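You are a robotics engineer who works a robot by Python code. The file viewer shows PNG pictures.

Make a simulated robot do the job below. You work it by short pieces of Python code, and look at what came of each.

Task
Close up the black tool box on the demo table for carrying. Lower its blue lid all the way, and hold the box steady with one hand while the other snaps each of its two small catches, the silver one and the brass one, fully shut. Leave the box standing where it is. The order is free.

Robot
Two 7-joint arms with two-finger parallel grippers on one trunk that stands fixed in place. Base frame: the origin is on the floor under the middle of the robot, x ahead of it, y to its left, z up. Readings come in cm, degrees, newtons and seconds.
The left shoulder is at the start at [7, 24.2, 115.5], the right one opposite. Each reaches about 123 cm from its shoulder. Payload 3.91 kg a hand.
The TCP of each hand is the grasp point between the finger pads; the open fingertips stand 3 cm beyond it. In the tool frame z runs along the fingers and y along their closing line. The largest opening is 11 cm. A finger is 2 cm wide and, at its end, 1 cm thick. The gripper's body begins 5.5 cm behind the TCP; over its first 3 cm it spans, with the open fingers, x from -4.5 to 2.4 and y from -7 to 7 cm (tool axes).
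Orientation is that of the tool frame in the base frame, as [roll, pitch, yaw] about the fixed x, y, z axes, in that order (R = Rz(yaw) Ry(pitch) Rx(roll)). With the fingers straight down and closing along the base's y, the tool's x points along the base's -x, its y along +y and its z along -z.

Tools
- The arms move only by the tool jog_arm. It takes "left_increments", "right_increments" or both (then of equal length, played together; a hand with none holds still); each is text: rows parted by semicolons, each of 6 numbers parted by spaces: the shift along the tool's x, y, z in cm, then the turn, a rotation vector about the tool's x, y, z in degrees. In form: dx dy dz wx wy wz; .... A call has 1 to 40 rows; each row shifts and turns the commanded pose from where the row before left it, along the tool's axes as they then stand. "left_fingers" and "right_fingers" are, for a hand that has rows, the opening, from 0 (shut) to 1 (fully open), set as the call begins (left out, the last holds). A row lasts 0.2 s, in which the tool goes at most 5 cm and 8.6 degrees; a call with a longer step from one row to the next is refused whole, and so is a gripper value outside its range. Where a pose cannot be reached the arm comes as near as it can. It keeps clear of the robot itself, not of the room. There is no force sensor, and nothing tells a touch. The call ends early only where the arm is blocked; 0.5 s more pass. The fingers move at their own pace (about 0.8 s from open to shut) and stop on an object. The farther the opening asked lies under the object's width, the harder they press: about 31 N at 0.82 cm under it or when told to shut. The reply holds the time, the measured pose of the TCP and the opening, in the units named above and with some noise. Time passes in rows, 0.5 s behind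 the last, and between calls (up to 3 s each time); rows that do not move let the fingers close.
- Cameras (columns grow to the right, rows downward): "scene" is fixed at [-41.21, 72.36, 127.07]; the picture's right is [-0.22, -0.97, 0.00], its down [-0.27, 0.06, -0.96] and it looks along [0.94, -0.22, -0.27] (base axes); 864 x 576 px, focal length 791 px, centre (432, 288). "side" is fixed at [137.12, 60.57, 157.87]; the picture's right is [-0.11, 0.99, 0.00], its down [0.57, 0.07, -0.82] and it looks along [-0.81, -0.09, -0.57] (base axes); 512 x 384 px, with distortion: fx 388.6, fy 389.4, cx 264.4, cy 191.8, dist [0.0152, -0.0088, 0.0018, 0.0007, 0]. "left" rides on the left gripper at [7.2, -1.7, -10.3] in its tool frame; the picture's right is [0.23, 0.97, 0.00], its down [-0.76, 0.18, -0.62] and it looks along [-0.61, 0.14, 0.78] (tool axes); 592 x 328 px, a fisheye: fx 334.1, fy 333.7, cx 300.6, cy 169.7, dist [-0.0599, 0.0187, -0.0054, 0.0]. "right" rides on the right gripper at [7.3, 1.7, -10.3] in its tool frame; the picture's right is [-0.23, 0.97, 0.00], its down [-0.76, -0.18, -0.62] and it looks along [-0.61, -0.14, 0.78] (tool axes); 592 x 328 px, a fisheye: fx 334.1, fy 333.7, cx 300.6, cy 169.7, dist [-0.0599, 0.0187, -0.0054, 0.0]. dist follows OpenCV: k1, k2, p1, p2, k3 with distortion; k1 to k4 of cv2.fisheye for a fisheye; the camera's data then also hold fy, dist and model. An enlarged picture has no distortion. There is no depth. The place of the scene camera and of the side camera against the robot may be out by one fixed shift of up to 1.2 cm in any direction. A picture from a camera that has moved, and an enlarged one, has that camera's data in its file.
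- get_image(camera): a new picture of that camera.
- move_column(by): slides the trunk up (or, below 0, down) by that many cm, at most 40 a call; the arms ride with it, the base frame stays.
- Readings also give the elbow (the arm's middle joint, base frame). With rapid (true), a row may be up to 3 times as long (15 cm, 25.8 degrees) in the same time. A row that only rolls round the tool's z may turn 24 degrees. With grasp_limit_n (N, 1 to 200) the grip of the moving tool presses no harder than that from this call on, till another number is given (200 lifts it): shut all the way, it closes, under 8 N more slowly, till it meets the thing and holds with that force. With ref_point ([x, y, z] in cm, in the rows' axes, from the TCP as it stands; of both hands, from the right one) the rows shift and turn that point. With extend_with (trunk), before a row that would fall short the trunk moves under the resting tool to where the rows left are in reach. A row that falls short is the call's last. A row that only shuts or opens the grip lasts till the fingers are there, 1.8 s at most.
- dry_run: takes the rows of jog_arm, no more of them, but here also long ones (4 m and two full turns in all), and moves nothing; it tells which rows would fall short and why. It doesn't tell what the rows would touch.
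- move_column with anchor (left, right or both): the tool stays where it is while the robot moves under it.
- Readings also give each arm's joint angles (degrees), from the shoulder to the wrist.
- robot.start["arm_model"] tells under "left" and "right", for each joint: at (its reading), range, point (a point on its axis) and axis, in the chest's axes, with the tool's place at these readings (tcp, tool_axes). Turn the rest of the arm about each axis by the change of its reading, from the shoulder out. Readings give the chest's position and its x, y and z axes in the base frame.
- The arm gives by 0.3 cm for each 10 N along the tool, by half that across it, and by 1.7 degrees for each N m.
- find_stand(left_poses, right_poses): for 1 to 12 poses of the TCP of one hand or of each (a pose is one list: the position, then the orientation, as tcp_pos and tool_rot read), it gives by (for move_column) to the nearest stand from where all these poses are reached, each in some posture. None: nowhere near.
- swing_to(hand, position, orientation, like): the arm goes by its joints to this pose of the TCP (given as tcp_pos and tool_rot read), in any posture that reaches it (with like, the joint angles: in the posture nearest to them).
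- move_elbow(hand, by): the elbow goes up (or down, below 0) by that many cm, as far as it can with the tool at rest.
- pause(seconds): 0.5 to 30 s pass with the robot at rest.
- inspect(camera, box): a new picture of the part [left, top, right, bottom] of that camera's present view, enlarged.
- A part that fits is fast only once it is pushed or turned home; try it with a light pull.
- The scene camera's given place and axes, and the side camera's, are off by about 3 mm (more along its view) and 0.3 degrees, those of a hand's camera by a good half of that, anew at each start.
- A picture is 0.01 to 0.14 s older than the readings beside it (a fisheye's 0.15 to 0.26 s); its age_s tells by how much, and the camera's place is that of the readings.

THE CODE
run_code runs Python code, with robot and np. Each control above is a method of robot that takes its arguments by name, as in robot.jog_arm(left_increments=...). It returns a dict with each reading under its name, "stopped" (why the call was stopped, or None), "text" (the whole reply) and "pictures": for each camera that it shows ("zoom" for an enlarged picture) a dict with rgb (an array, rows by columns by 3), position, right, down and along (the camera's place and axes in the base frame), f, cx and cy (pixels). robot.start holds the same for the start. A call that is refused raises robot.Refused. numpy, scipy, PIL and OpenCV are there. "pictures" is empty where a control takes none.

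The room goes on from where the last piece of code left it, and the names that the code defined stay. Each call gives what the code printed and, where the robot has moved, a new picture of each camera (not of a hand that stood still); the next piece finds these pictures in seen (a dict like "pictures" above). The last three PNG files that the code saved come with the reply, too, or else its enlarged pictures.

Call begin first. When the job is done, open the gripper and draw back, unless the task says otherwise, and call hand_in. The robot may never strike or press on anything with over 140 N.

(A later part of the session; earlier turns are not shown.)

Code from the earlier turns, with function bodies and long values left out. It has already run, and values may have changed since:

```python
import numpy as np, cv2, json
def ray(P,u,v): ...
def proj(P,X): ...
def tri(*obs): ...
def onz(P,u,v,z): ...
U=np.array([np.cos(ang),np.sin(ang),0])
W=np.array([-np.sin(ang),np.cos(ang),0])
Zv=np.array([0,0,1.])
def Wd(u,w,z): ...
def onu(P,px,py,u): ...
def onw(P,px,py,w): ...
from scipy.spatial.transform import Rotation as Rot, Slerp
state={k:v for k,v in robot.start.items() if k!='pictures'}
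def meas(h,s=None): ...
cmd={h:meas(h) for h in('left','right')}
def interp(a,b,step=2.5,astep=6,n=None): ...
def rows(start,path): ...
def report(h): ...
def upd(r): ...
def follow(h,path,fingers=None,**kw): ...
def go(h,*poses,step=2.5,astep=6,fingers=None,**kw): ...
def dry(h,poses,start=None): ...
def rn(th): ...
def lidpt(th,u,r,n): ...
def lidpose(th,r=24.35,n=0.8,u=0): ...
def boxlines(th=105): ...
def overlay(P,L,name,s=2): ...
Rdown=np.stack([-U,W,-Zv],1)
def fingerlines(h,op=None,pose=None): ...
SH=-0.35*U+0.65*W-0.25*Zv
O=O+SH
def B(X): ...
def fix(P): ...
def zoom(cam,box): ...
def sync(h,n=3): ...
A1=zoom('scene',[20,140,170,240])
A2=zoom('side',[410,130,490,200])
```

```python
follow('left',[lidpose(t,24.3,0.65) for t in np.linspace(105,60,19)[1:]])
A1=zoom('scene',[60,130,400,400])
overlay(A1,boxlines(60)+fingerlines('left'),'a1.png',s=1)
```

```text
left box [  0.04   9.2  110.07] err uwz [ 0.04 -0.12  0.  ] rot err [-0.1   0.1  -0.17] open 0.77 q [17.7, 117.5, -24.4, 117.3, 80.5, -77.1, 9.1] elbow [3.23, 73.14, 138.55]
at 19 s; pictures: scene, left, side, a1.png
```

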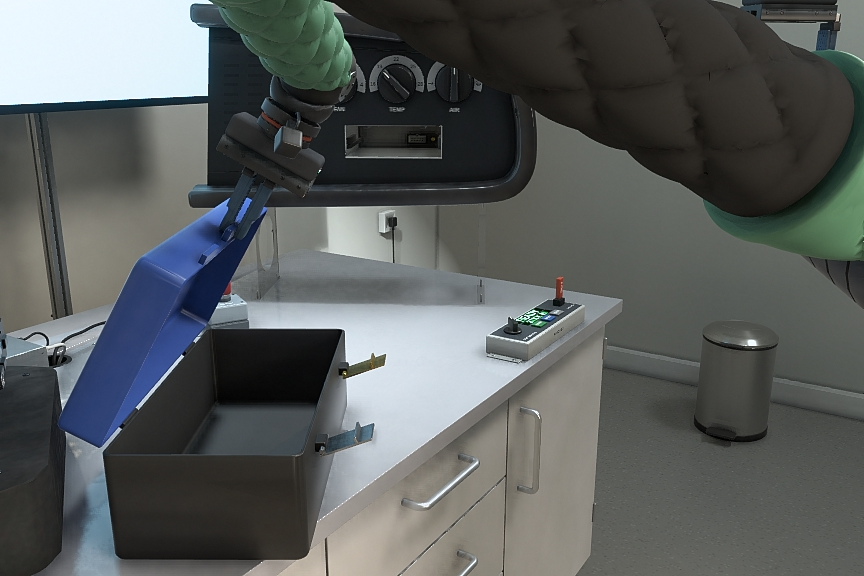

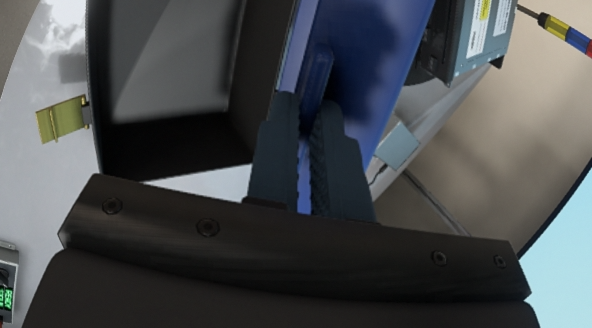

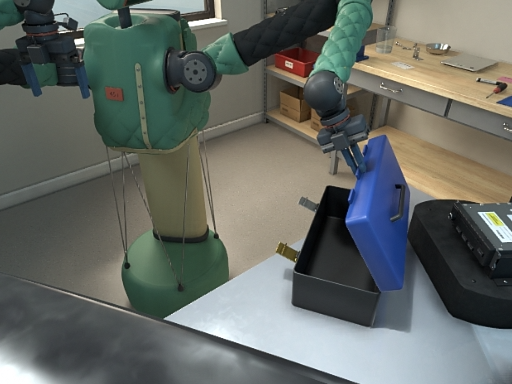

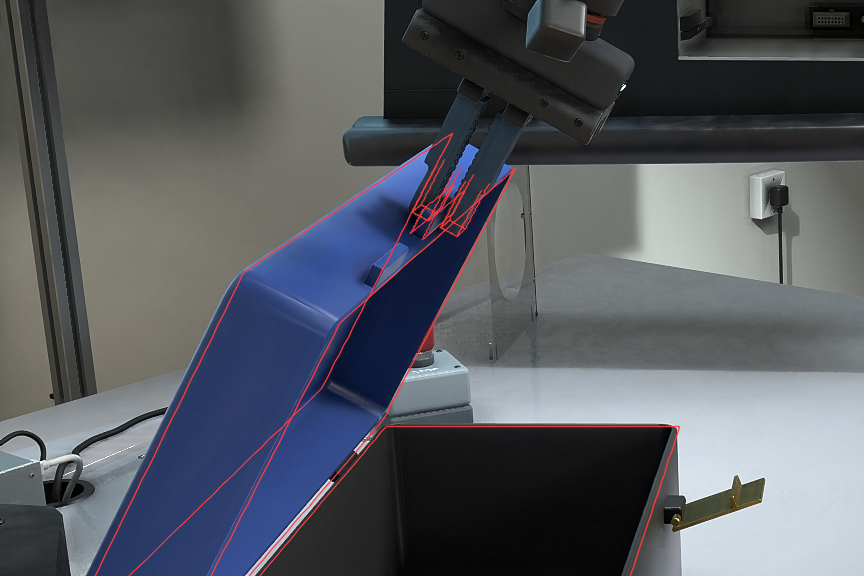

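```python
follow('left',[lidpose(t,24.3,0.65) for t in np.linspace(60,15,19)[1:]])
A1=zoom('scene',[80,230,480,520])
overlay(A1,boxlines(15)+fingerlines('left'),'a1.png',s=1)
```

```text
left box [ 0.16 -2.36 95.51] err uwz [ 0.16  0.05 -0.11] rot err [-0.6   0.32  0.02] open 0.77 q [-30.9, 116.1, -3.2, 135.1, 31.0, -109.3, 54.5] elbow [22.25, 72.97, 133.63]
at 23 s; pictures: scene, left, side, a1.png
```

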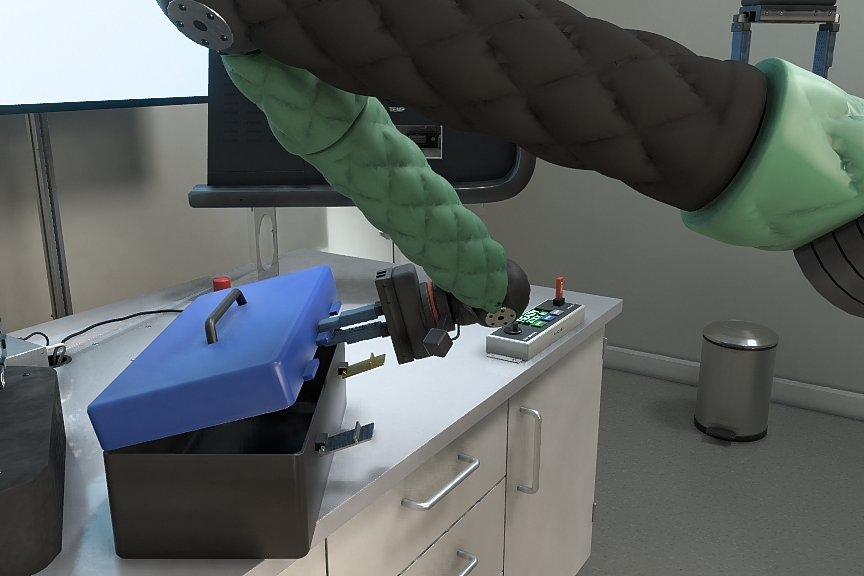

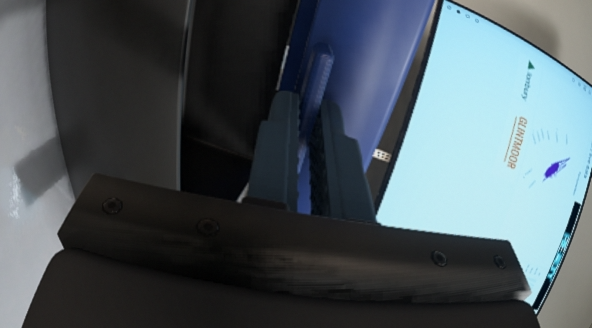

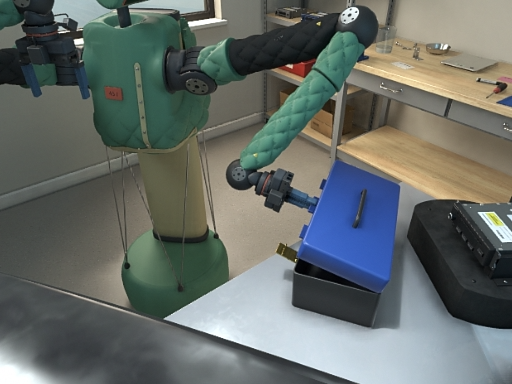

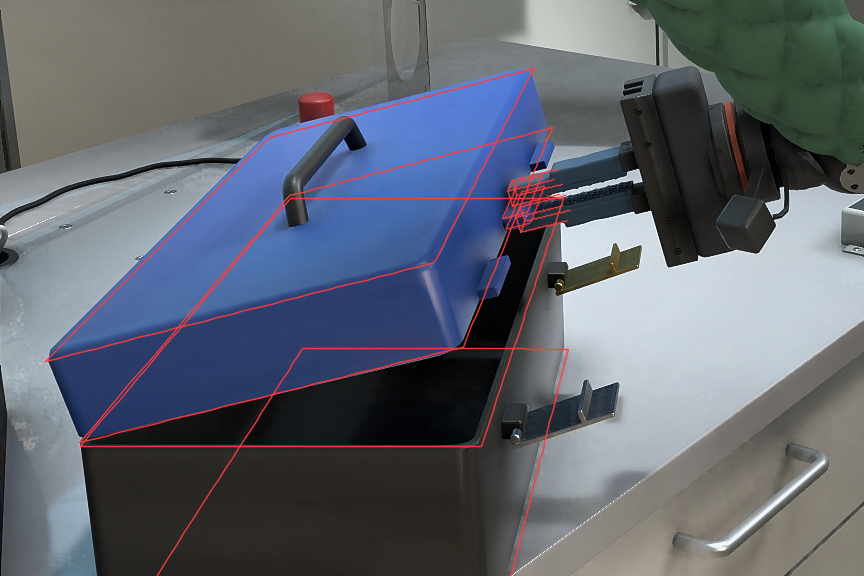

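```python
path=[lidpose(t,24.3+0.1*(15-t)/15,0.65) for t in np.linspace(15,0.3,15)[1:]]
dry('left',path)
follow('left',path)
A1=zoom('scene',[80,280,480,540])
A2=zoom('scene',[280,320,420,470])
```

```text
every row is in reach
left box [ 0.34 -3.32 89.57] err uwz [0.34 0.17 0.09] rot err [-0.3  0.5 -0. ] open 0.77 q [-53.1, 132.8, -1.2, 130.3, 36.1, -115.8, 77.9] elbow [38.51, 63.94, 134.46]
at 27 s; pictures: scene, left, side, 041_zoom.png, 042_zoom.png
```

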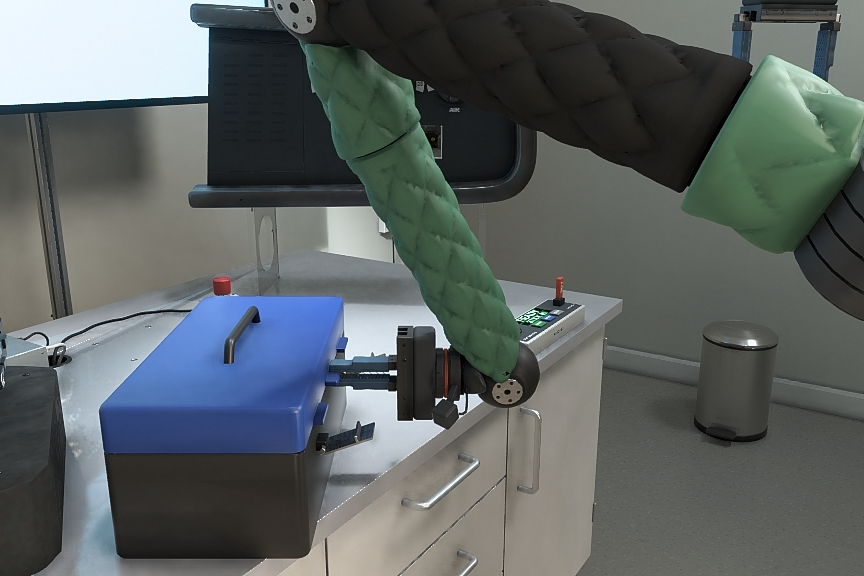

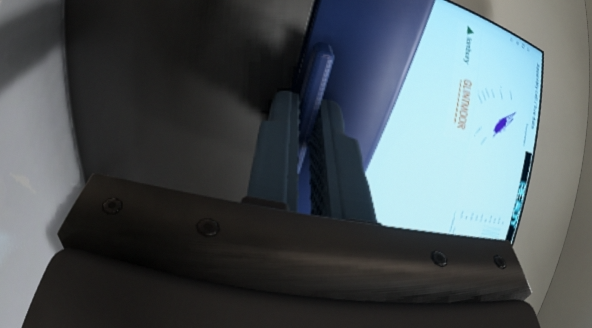

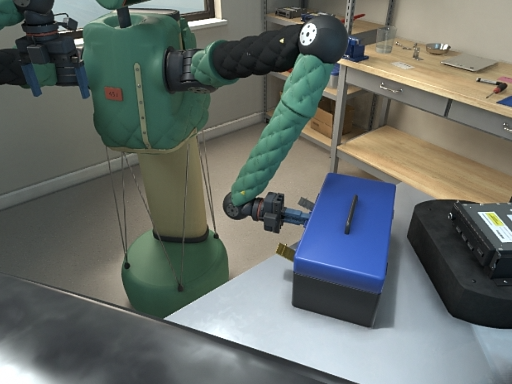

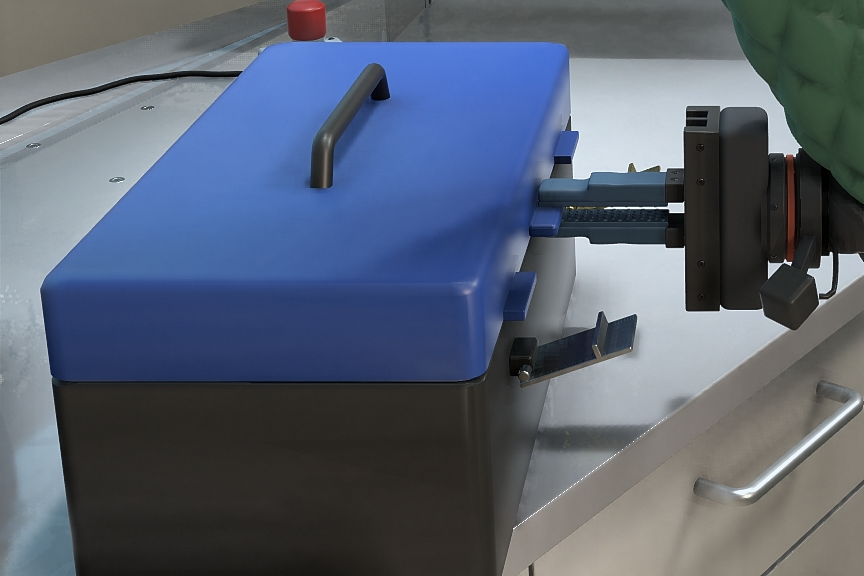

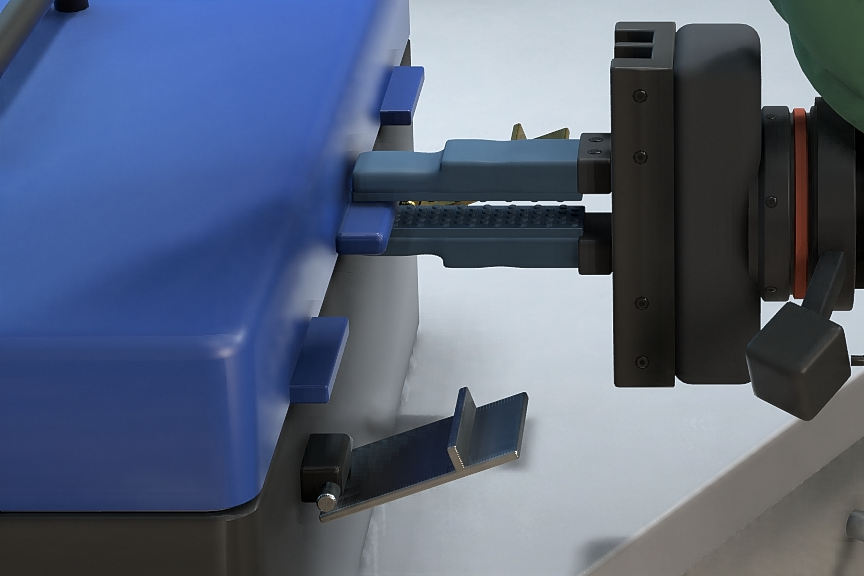

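```python
follow('left',[cmd['left']]*4,fingers=0.3)
p,R=cmd['left']
a=lidpose(8,27.5,0.65); a=(p-3.2*W+0.3*Zv,a[1])
b=(Wd(0,-8,100),lidpose(30)[1]);c=(Wd(0,0,110),lidpose(65)[1]);d=(Wd(0,10.2,110),Rdown)
dry('left',[a,b,c,d])
go('left',a,step=0.8,astep=2)
go('left',b,c,d,step=2,astep=5)
A1=zoom('scene',[80,230,400,500]);A2=zoom('side',[270,150,420,330])
```

```text
left box [ 0.5  -3.41 89.55] err uwz [0.5  0.09 0.07] rot err [ 0.1  0.5 -0.2] open 3.27 q [-52.9, 132.6, -1.1, 130.3, 36.1, -115.5, 77.9] elbow [38.41, 63.98, 134.67]
every row is in reach
left box [ 0.36 -6.58 89.75] err uwz [ 0.36  0.11 -0.03] rot err [-0.    0.44 -0.47] open 3.27 q [-50.6, 131.4, 1.5, 134.1, 39.1, -112.3, 76.7] elbow [37.25, 64.62, 135.23]
left box [  0.12  10.5  110.  ] err uwz [0.12 0.3  0.  ] rot err [ 0.2 -0.1 -0.2] open 3.27 q [19.3, 113.6, -24.7, 104.3, 110.7, -80.8, -9.2] elbow [3.58, 74.42, 135.86]
at 34 s; pictures: scene, left, side, 048_zoom.png, 049_zoom.png
```

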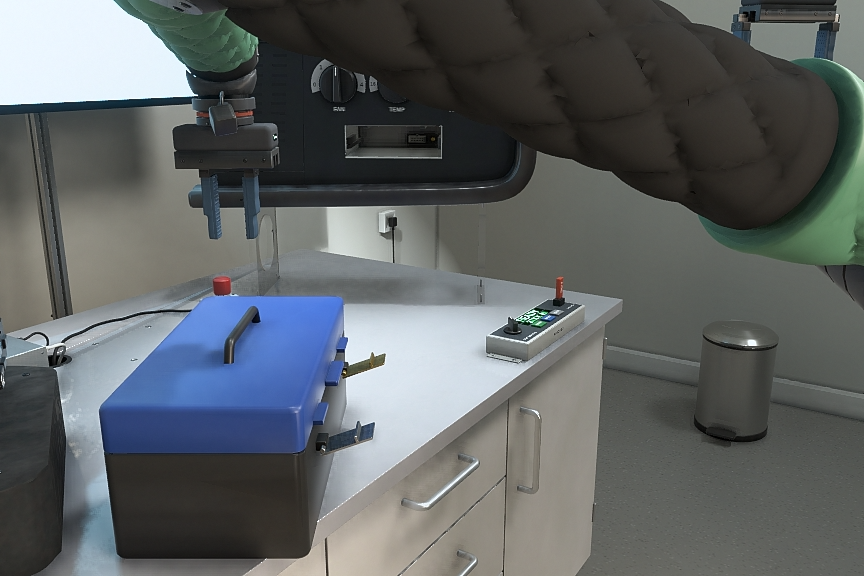

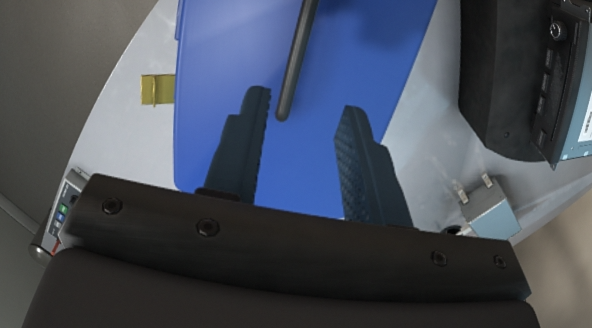

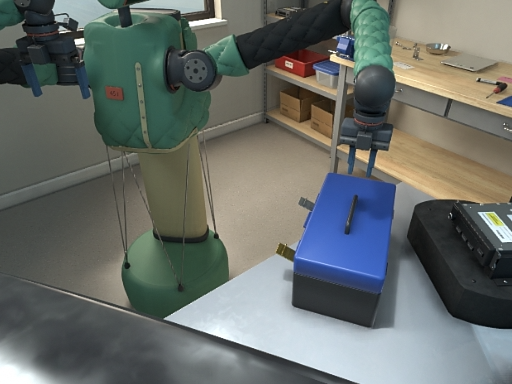

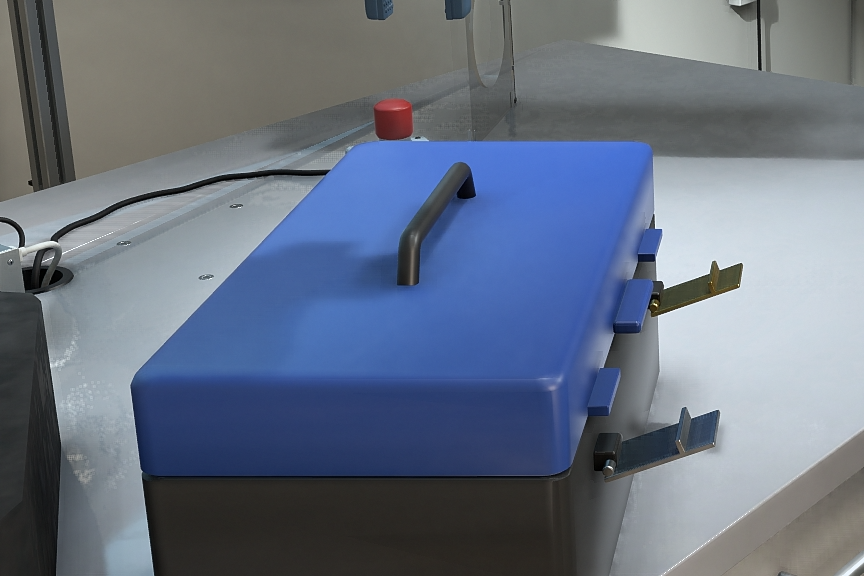

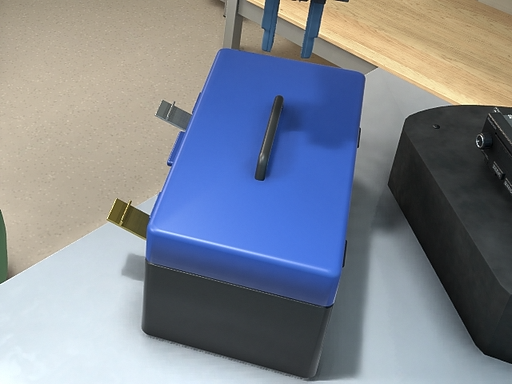

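```python
print('handle near top',B(tri((A1,409,235),(A2,279,97))[0]),'far top',B(tri((A1,463,166),(A2,262,161))[0]),'far foot',B(tri((A1,467,196),(A2,259,179))[0]))
print('near foot',B(onz(A1,408,284,93.4-0.25)))
print('silver tip',B(tri((A1,717,428),(A2,160,108))[0]),'brass tip',B(tri((A1,742,274),(A2,112,209))[0]))
print('corner',onu(A1,142,476,-19.5),onu(A1,570,474,-19.5))
def Rpush(tilt=10,yaw=0):
    t=np.radians(tilt);z=np.cos(t)*W-np.sin(t)*Zv;x=np.sin(t)*W+np.cos(t)*Zv
    return Rot.from_euler('z',yaw,degrees=True).as_matrix()@np.stack([x,np.cross(z,x),z],1)
def eul(R): return [float(x) for x in Rot.from_matrix(R).as_euler('xyz',degrees=True)]
RP=Rpush()
poses=[(Wd(11.2,-16,95),RP),(Wd(11.2,-12,85),RP),(Wd(11.2,-4,90),RP),(Wd(11.2,-14,90),RP),(Wd(-11.2,-14,90),RP),(Wd(-11.2,-12,85),RP),(Wd(-11.2,-4,90),RP)]
dry('right',poses)
print(robot.find_stand(right_poses=[[*map(float,p),*eul(R)] for p,R in poses])['text'])
# forward kinematics for posture planning
AM=robot.start['arm_model']
def fk(h,q,allpts=False):
    m=AM[h];R=np.eye(3);t=np.zeros(3);P=[]
    for i in range(7):
        a=np.array(m['axis'][i]);a=a/np.linalg.norm(a);c=np.array(m['point'][i]);P.append(R@c+t)
        Q=Rot.from_rotvec(a*np.radians(q[i]-m['at'][i])).as_matrix()
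        t=t+R@(c-Q@c);R=R@Q
    C=np.array(state['chest axes']).T;c0=np.array(state['chest position'])
    p=c0+C@(R@np.array(m['tcp'])+t);Rt=C@R@np.array(m['tool_axes']).T
    return (p,Rt,[c0+C@x for x in P]) if allpts else (p,Rt)
print(fk('left',state['left_joint angles'])[0],state['left_tcp_pos'])
from scipy.optimize import least_squares
def ik(h,pose,q0):
    lo,hi=np.array(AM[h]['range']).T
    def f(q):
        p,R=fk(h,q);return np.r_[p-pose[0],30*Rot.from_matrix(pose[1].T@R).as_rotvec(),0.002*(q-q0)]
    s=least_squares(f,np.clip(q0,lo+4,hi-4),bounds=(lo+3,hi-3));return s.x,np.linalg.norm(s.fun[:6])
for q0 in([105.7,25.6,-70.5,115.8,-65.2,106.3,-83.8],[60,10,-60,70,0,30,0],[60,10,-60,70,-90,30,90],[60,10,-60,70,90,-30,-90]):
    for ps in(poses[0],poses[2],poses[5]):
        q,e=ik('right',ps,np.array(q0,float));print(q,round(e,2),fk('right',q,True)[2][3])
```

```text
handle near top [-6.05 10.26 96.09] far top [ 7.18 10.29 95.89] far foot [ 7.86 10.33 93.71]
near foot [-6.39 10.6  93.4 ]
silver tip [-10.76  -6.45  86.95] brass tip [11.66 -6.43 87.07]
corner [-19.5   20.4   88.69] [-19.5   -0.11  88.83]
every row is in reach
by: 0.0
[ 53.23  74.83 110.54] [54.18, 75.28, 109.75]
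[  27.46  -15.11  -50.25   98.73 -142.76   49.28  -17.99] 0.0 [32.77 -7.31 71.14]
[  36.26  -20.    -58.25   78.92 -140.25   34.21  -15.73] 0.0 [37.93 -2.69 76.76]
[   5.31  -20.    -62.62   99.45 -161.     42.04  -20.76] 0.58 [13.23 -2.57 66.39]
[  92.75   -3.65 -111.8    98.74  -23.43  -26.94  -60.06] 0.0 [ 60.69 -17.24 116.92]
[  85.97  -15.45 -111.47   78.94  -28.84  -20.59  -56.24] 0.0 [ 57.92  -6.39 110.77]
[  82.15  -19.66 -116.27   99.58  -19.27  -45.94  -69.28] 0.0 [ 56.05  -2.81 107.29]
[  62.98    0.46  -83.56   98.73 -158.67   26.15   42.65] 0.0 [ 55.33 -20.89  91.52]
[  61.92  -11.85  -85.79   78.92 -158.98   18.25   40.67] 0.0 [53.09 -9.42 91.41]
[   5.31  -20.    -62.62   99.45 -161.     42.04  -20.75] 0.58 [13.24 -2.57 66.39]
[  62.96    0.45  -83.55   98.75   21.3   -26.19 -137.35] 0.0 [ 55.32 -20.89  91.5 ]
[  61.9   -11.85  -85.77   78.95   20.99  -18.29 -139.33] 0.0 [53.08 -9.41 91.39]
[  46.3   -10.81  -91.5    99.58   -5.01  -36.85 -127.59] 0.0 [ 44.77 -10.37  79.43]
at 34 s; pictures: scene, side
```

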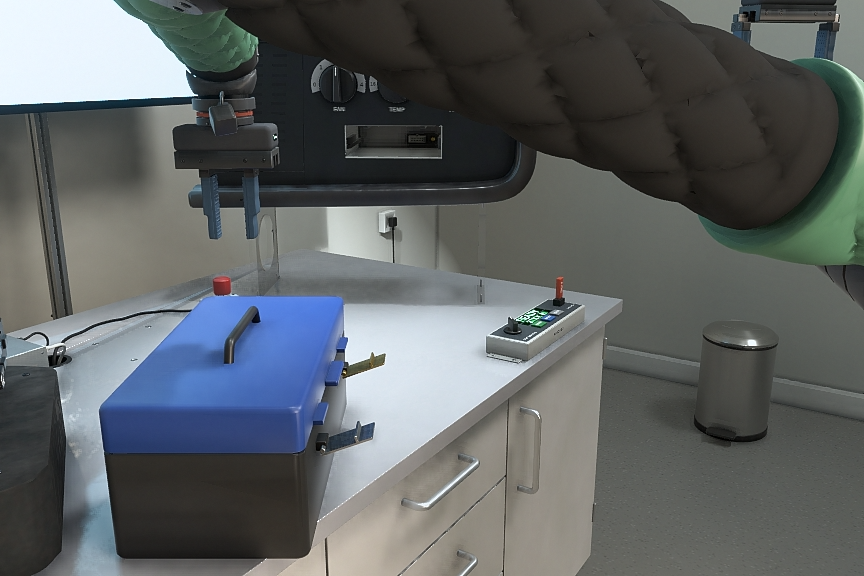

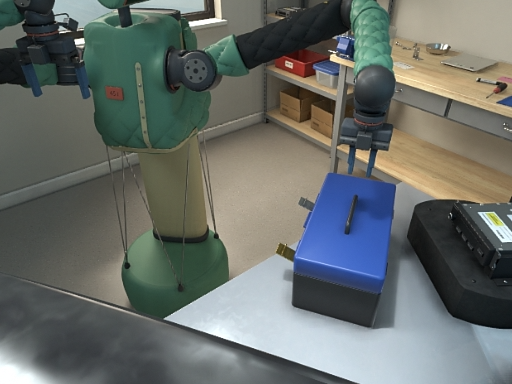

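```python
O=O+0.3*U
go('right',(Wd(11.2,-25,104),RP),step=2.5,astep=6,fingers=0)
go('right',(Wd(11.2,-15,90),RP),step=2)
```

```text
right box [ 11.2  -25.13 104.19] err uwz [-0.   -0.13  0.19] rot err [-0.12 -0.1  -0.21] open 0.0 q [57.7, 6.1, -69.5, 113.7, -145.6, 40.0, 26.6] elbow [53.63, -26.62, 87.72]
right box [ 11.24 -15.29  90.13] err uwz [ 0.04 -0.29  0.13] rot err [-0.12 -0.1  -0.23] open 0.0 q [50.6, -1.1, -75.5, 97.2, -151.5, 28.0, 21.3] elbow [49.3, -19.32, 82.09]
at 42 s; pictures: scene, right, side
```

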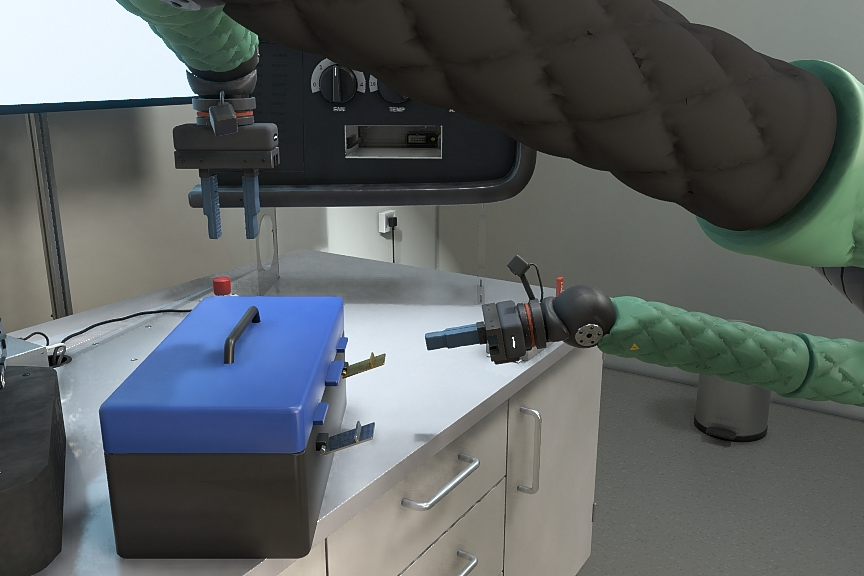

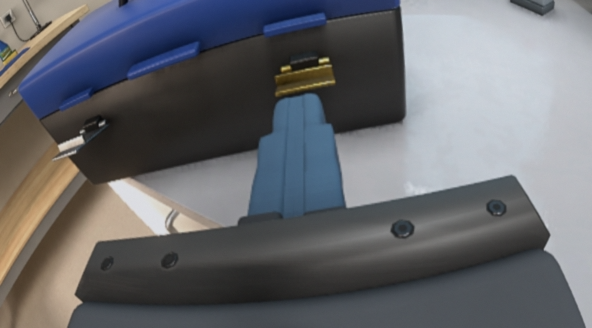

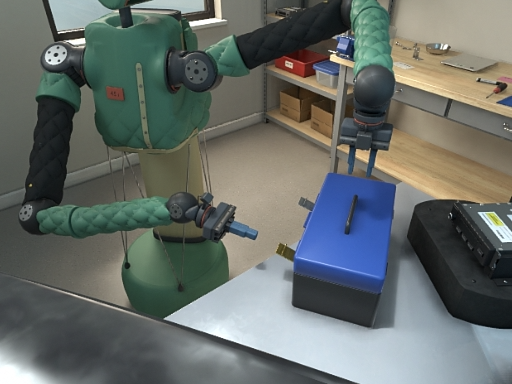

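```python
go('left',(Wd(0,10.05,97.0),Rdown),step=1.2,fingers=0.35)
A1=zoom('scene',[160,260,320,380]);A2=zoom('side',[310,160,400,250])
overlay(A1,boxlines(0)+fingerlines('left'),'a1.png',s=1)
overlay(A2,boxlines(0)+fingerlines('left'),'a2.png',s=1.5)
```

```text
left box [ 0.24 10.22 97.13] err uwz [0.24 0.17 0.13] rot err [ 0.2 -0.1 -0.3] open 3.87 q [15.5, 109.0, -30.7, 106.3, 104.1, -71.3, -6.4] elbow [5.85, 75.98, 131.45]
at 44 s; pictures: scene, left, side, a1.png, a2.png
```

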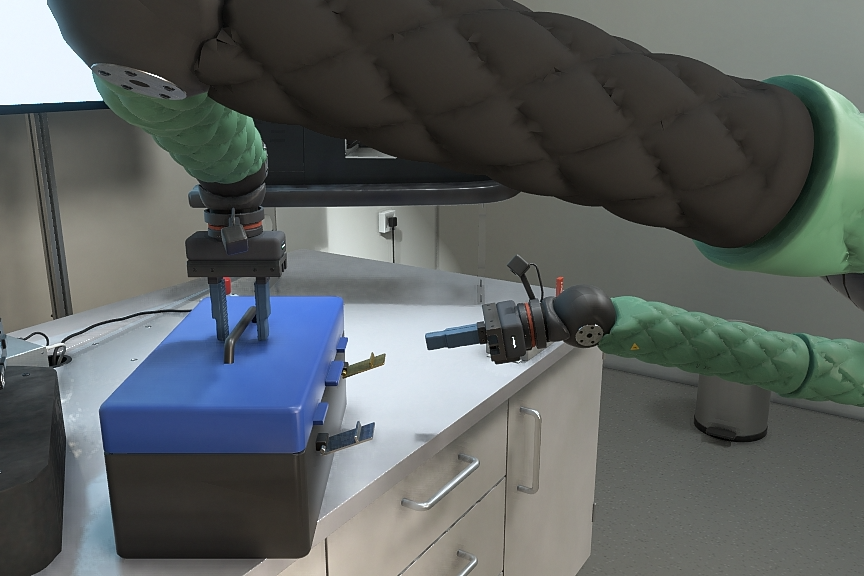

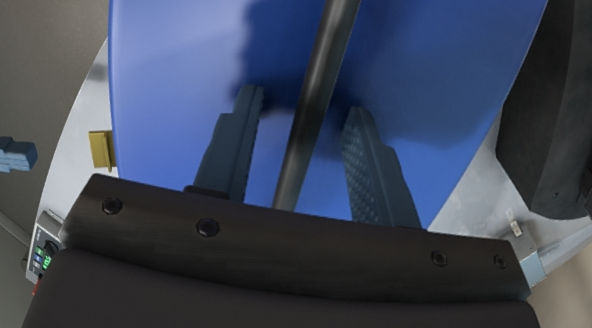

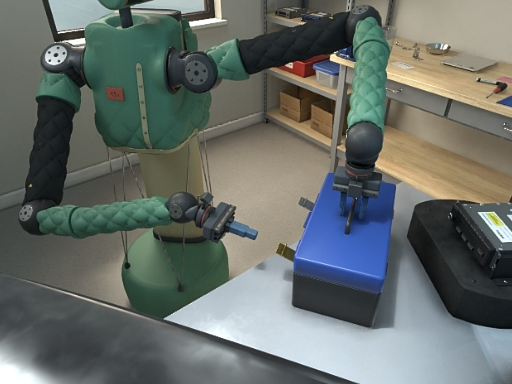

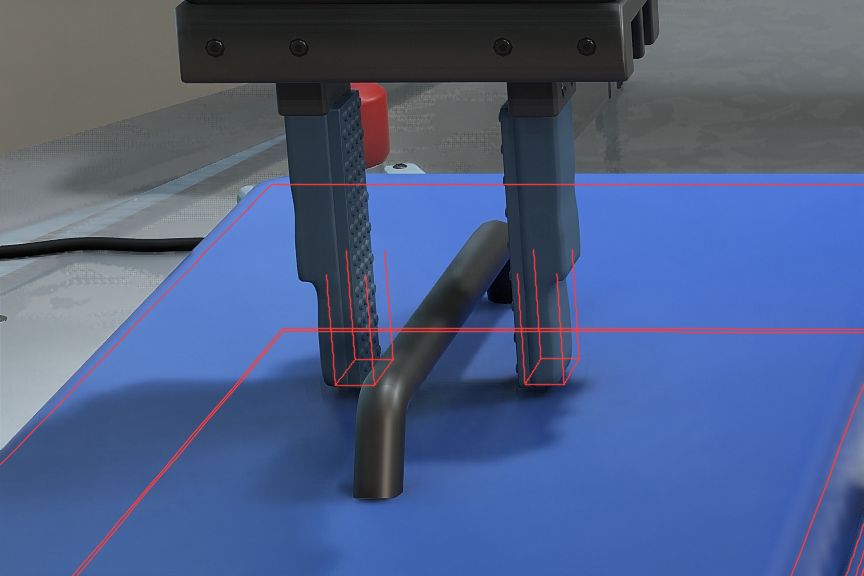

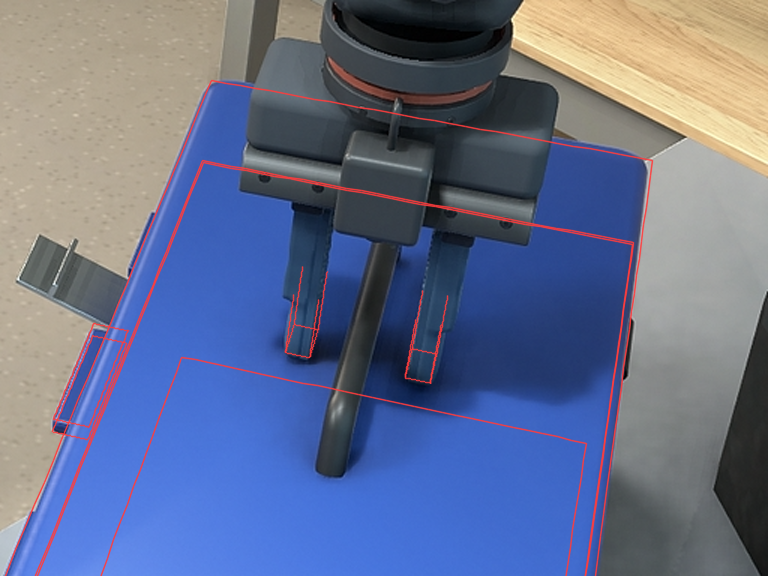

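```python
follow('left',[cmd['left']]*7,fingers=0,grasp_limit_n=31)
go('left',(Wd(0,10.05,96.2),Rdown),step=0.2)
PW,PZ=-0.78,85.35
def catchpt(u,phi,rho,off):
    t=np.radians(phi)  # phi: angle above horizontal, 90 = shut
    d=-np.cos(t)*W+np.sin(t)*Zv;n=-np.sin(t)*W-np.cos(t)*Zv
    return Wd(u,PW,PZ)+rho*d+off*n
ROFF=-0.25*W+0.13*Zv
def pushpose(edge,R=None):
    R=RP if R is None else R
    return edge-R@np.array([0.85,0,3.0])-ROFF,R
def catchlines(u,phi):
    c=[catchpt(u-1.6,phi,0,.55),catchpt(u+1.6,phi,0,.55),catchpt(u+1.6,phi,5.75,.55),catchpt(u-1.6,phi,5.75,.55)]
    return [(c[i],c[(i+1)%4]) for i in range(4)]
e0=catchpt(11.2,12,4.9,0.55);print(B(e0),B(pushpose(e0)[0]))
go('right',pushpose(e0-4*W),step=1.5)
go('right',pushpose(e0),step=0.8)
A1=zoom('scene',[320,320,470,420]);A2=zoom('side',[240,215,320,285])
overlay(A1,catchlines(11.2,19.4)+fingerlines('right'),'a1.png',s=1)
overlay(A2,catchlines(11.2,19.4)+fingerlines('right'),'a2.png',s=1.5)
```

```text
left box [ 0.15 10.18 97.2 ] err uwz [0.15 0.13 0.2 ] rot err [ 0.2 -0.1 -0.3] open 1.18 q [15.5, 109.0, -30.7, 106.3, 104.2, -71.4, -6.4] elbow [5.74, 76.1, 131.54]
left box [ 0.15 10.18 97.2 ] err uwz [0.15 0.13 1.  ] rot err [ 0.1 -0.1 -0.3] open 1.18 q [15.3, 108.6, -30.5, 105.9, 104.0, -71.4, -6.5] elbow [6.09, 75.89, 131.34]
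[11.2  -5.69 85.83] [11.2  -8.54 85.38]
right box [ 11.32 -12.61  85.59] err uwz [ 0.12 -0.07  0.21] rot err [-0.02 -0.2  -0.19] open 0.0 q [47.9, -3.7, -76.0, 90.8, -150.4, 24.1, 16.6] elbow [47.34, -17.17, 79.97]
right box [11.15 -8.77 85.45] err uwz [-0.05 -0.23  0.07] rot err [-0.12 -0.1  -0.23] open 0.0 q [48.7, -7.9, -76.2, 85.1, -149.4, 22.7, 15.3] elbow [47.44, -13.48, 81.37]
at 50 s; pictures: scene, right, left, side, a1.png, a2.png
```

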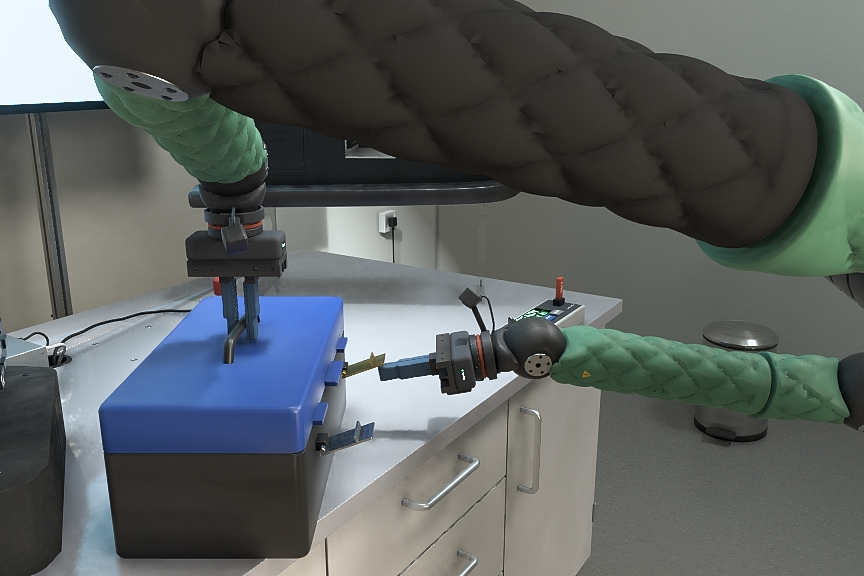

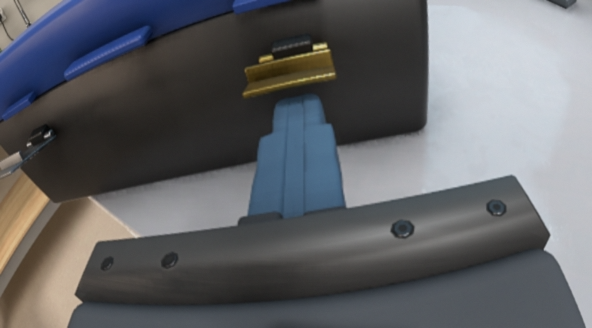

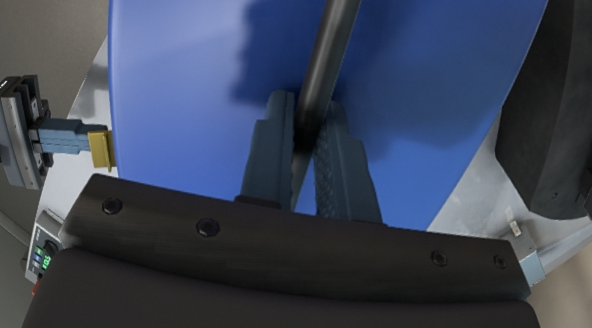

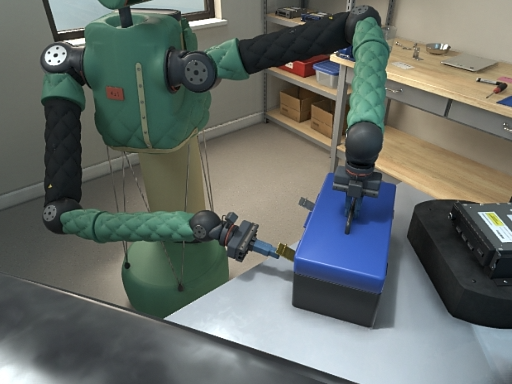

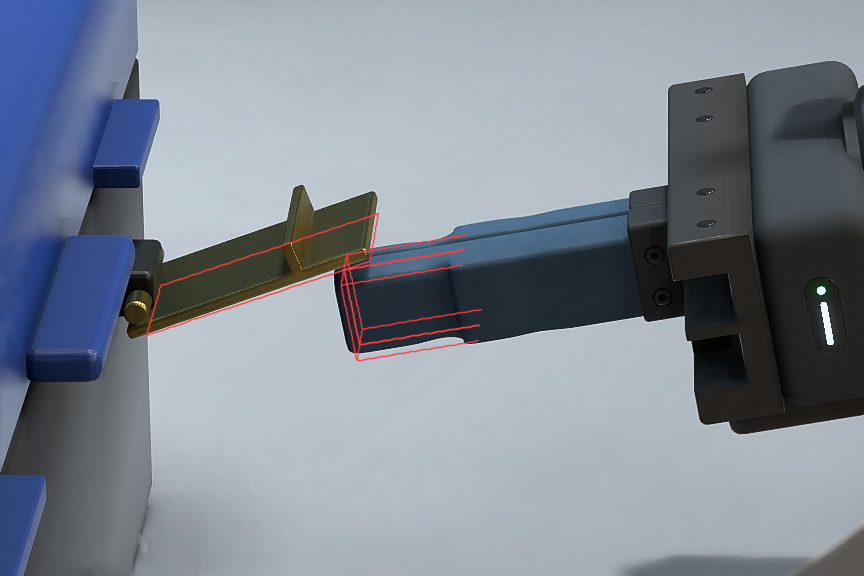

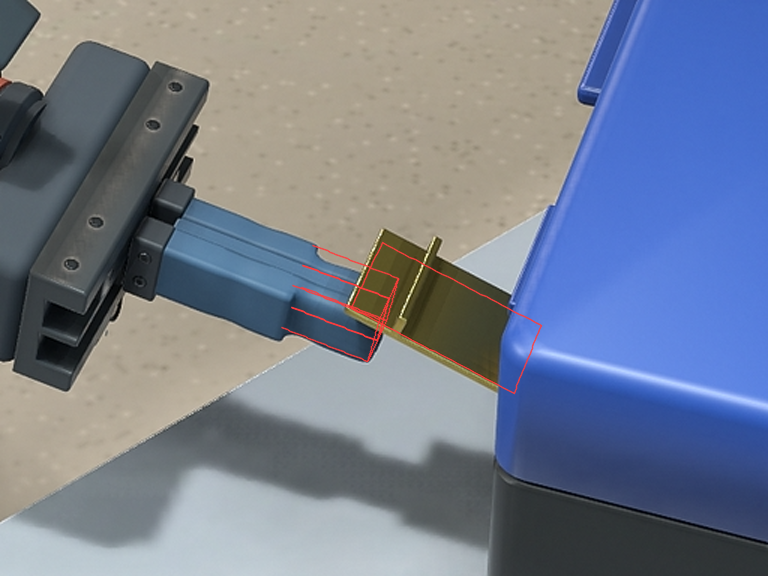

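```python
follow('right',[pushpose(catchpt(11.2,ph,4.8,0.6)) for ph in np.linspace(15,70,16)])
A1=zoom('scene',[310,305,430,395]);A2=zoom('side',[250,200,330,270])
report('left')
```

```text
right box [11.32 -6.08 89.49] err uwz [ 0.12 -0.24  0.28] rot err [-0.12 -0.1  -0.21] open 0.0 q [51.6, -10.8, -75.3, 83.2, -148.1, 24.4, 16.0] elbow [48.74, -10.73, 83.4]
left box [ 0.16 10.19 97.18] err uwz [0.16 0.14 0.98] rot err [ 0.2 -0.1 -0.3] open 1.18 q [15.4, 108.7, -30.5, 106.0, 104.1, -71.5, -6.4] elbow [5.83, 76.01, 131.16]
at 54 s; pictures: scene, right, side, 069_zoom.png, 070_zoom.png
```

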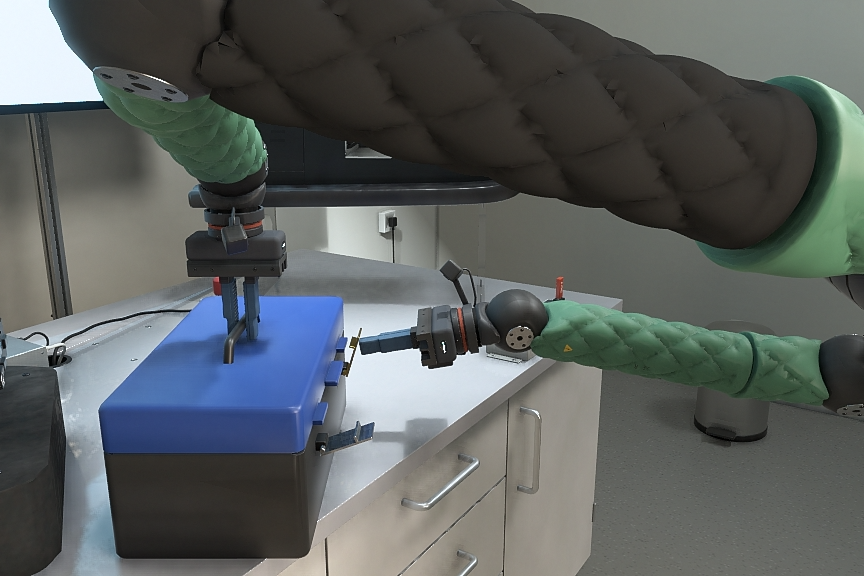

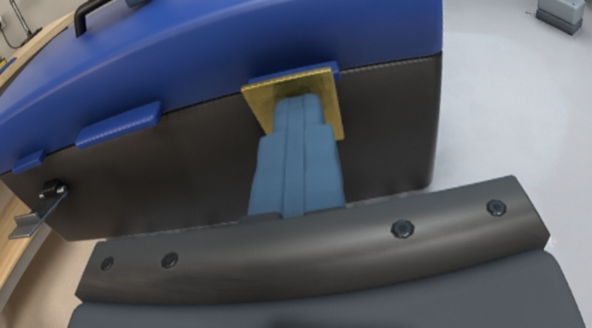

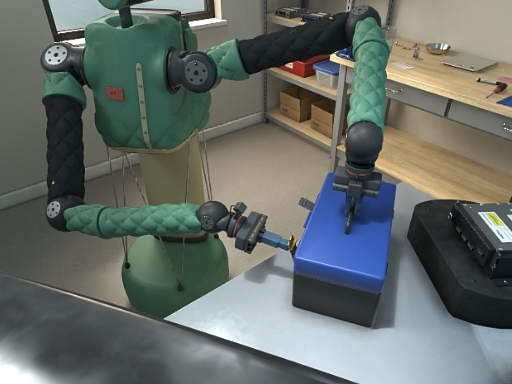

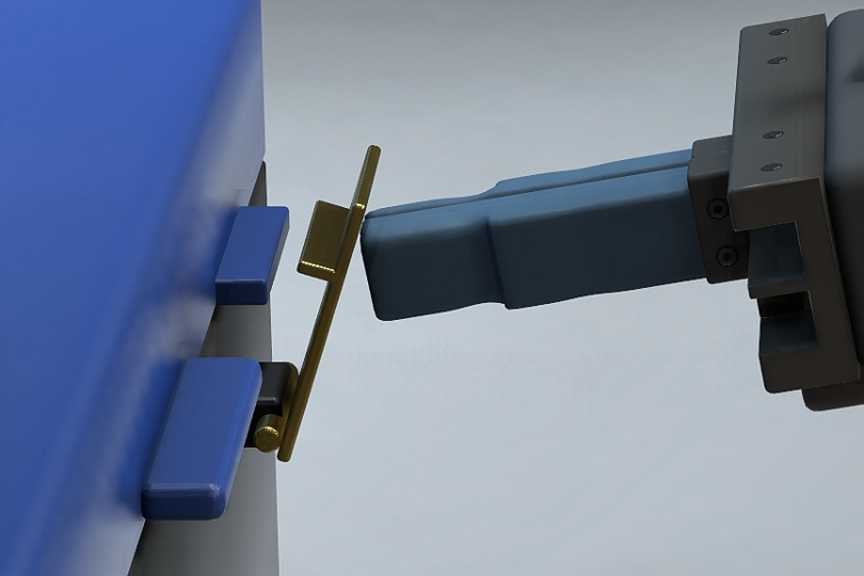

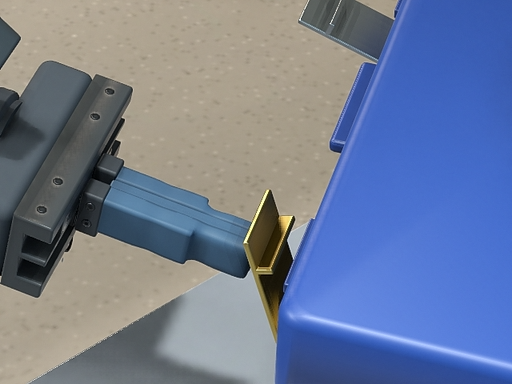

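```python
follow('right',[pushpose(catchpt(11.2,ph,4.8,0.6)) for ph in np.linspace(72,90,10)])
A1=zoom('scene',[310,305,430,395]);A2=zoom('side',[250,200,330,270])
report('left')
```

```text
right box [11.27 -4.66 89.77] err uwz [ 0.07 -0.43  0.07] rot err [ 0.08  0.   -0.24] open 0.0 q [52.2, -12.2, -75.3, 81.3, -147.4, 24.1, 15.5] elbow [48.63, -9.16, 84.48]
left box [ 0.16 10.22 97.18] err uwz [0.16 0.17 0.98] rot err [-0.  -0.3 -0.4] open 1.18 q [15.4, 108.7, -30.5, 105.9, 104.0, -71.5, -6.4] elbow [6.05, 76.33, 131.33]
at 56 s; pictures: scene, right, side, 073_zoom.png, 074_zoom.png
```

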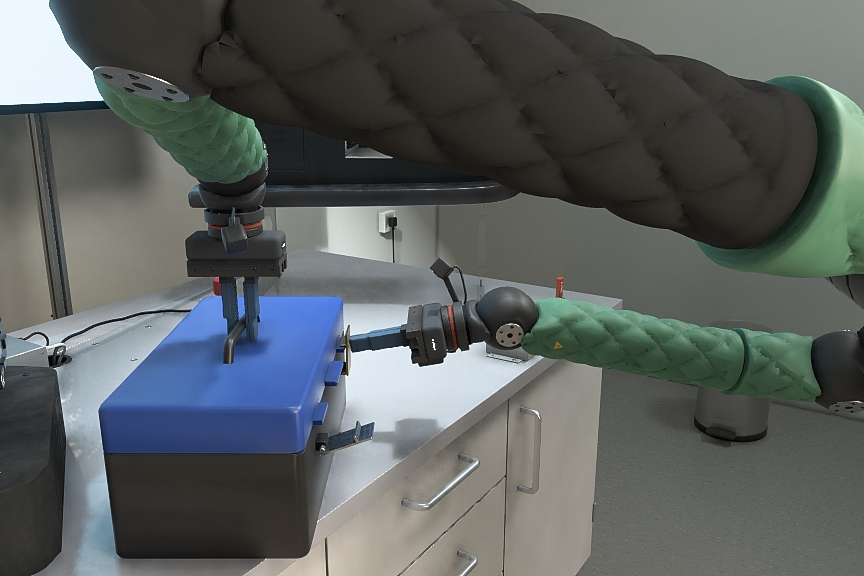

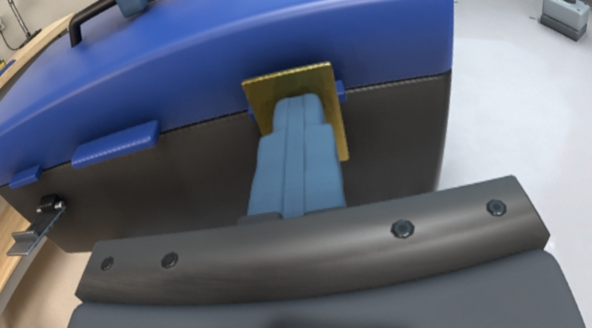

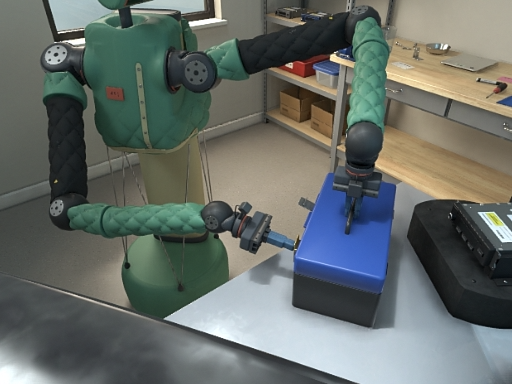

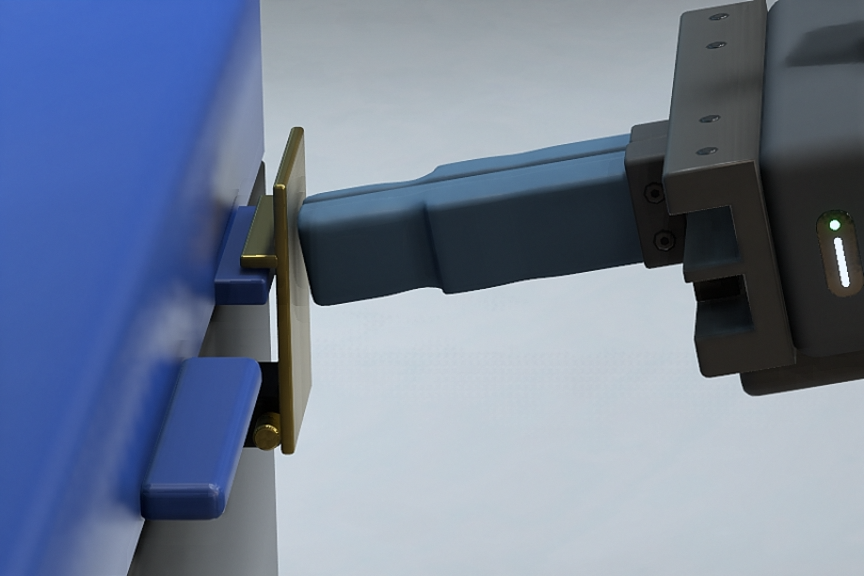

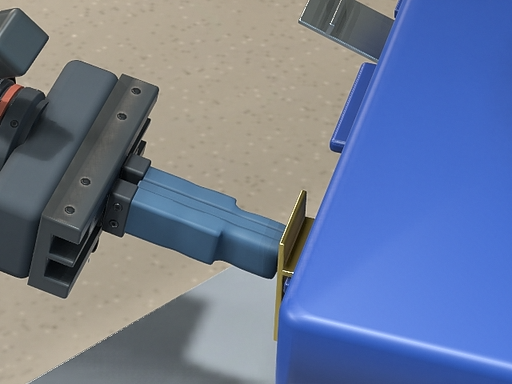

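```python
a,b=onu(A1,280,186,9.4),onu(A1,288,452,9.4);print(a,b,np.degrees(np.arctan2(a[2]-b[2],b[1]-a[1])))
p,R=cmd['right']
go('right',(p+0.4*W,R),step=0.1)
A3=zoom('scene',[310,305,430,395]);report('left')
```

```text
[ 9.4  -1.29 91.37] [ 9.4  -1.28 85.28] 89.9235883456119
right box [11.33 -4.49 89.78] err uwz [ 0.13 -0.66  0.08] rot err [-0.22 -0.1  -0.23] open 0.0 q [52.2, -12.4, -75.2, 80.9, -147.6, 23.9, 15.4] elbow [48.71, -8.95, 84.19]
left box [ 0.27 10.47 97.15] err uwz [0.27 0.42 0.95] rot err [-0.1 -0.3 -0.6] open 1.18 q [15.4, 108.8, -30.6, 105.9, 103.8, -71.3, -6.1] elbow [5.93, 76.19, 131.45]
at 57 s; pictures: scene, side, 077_zoom.png
```

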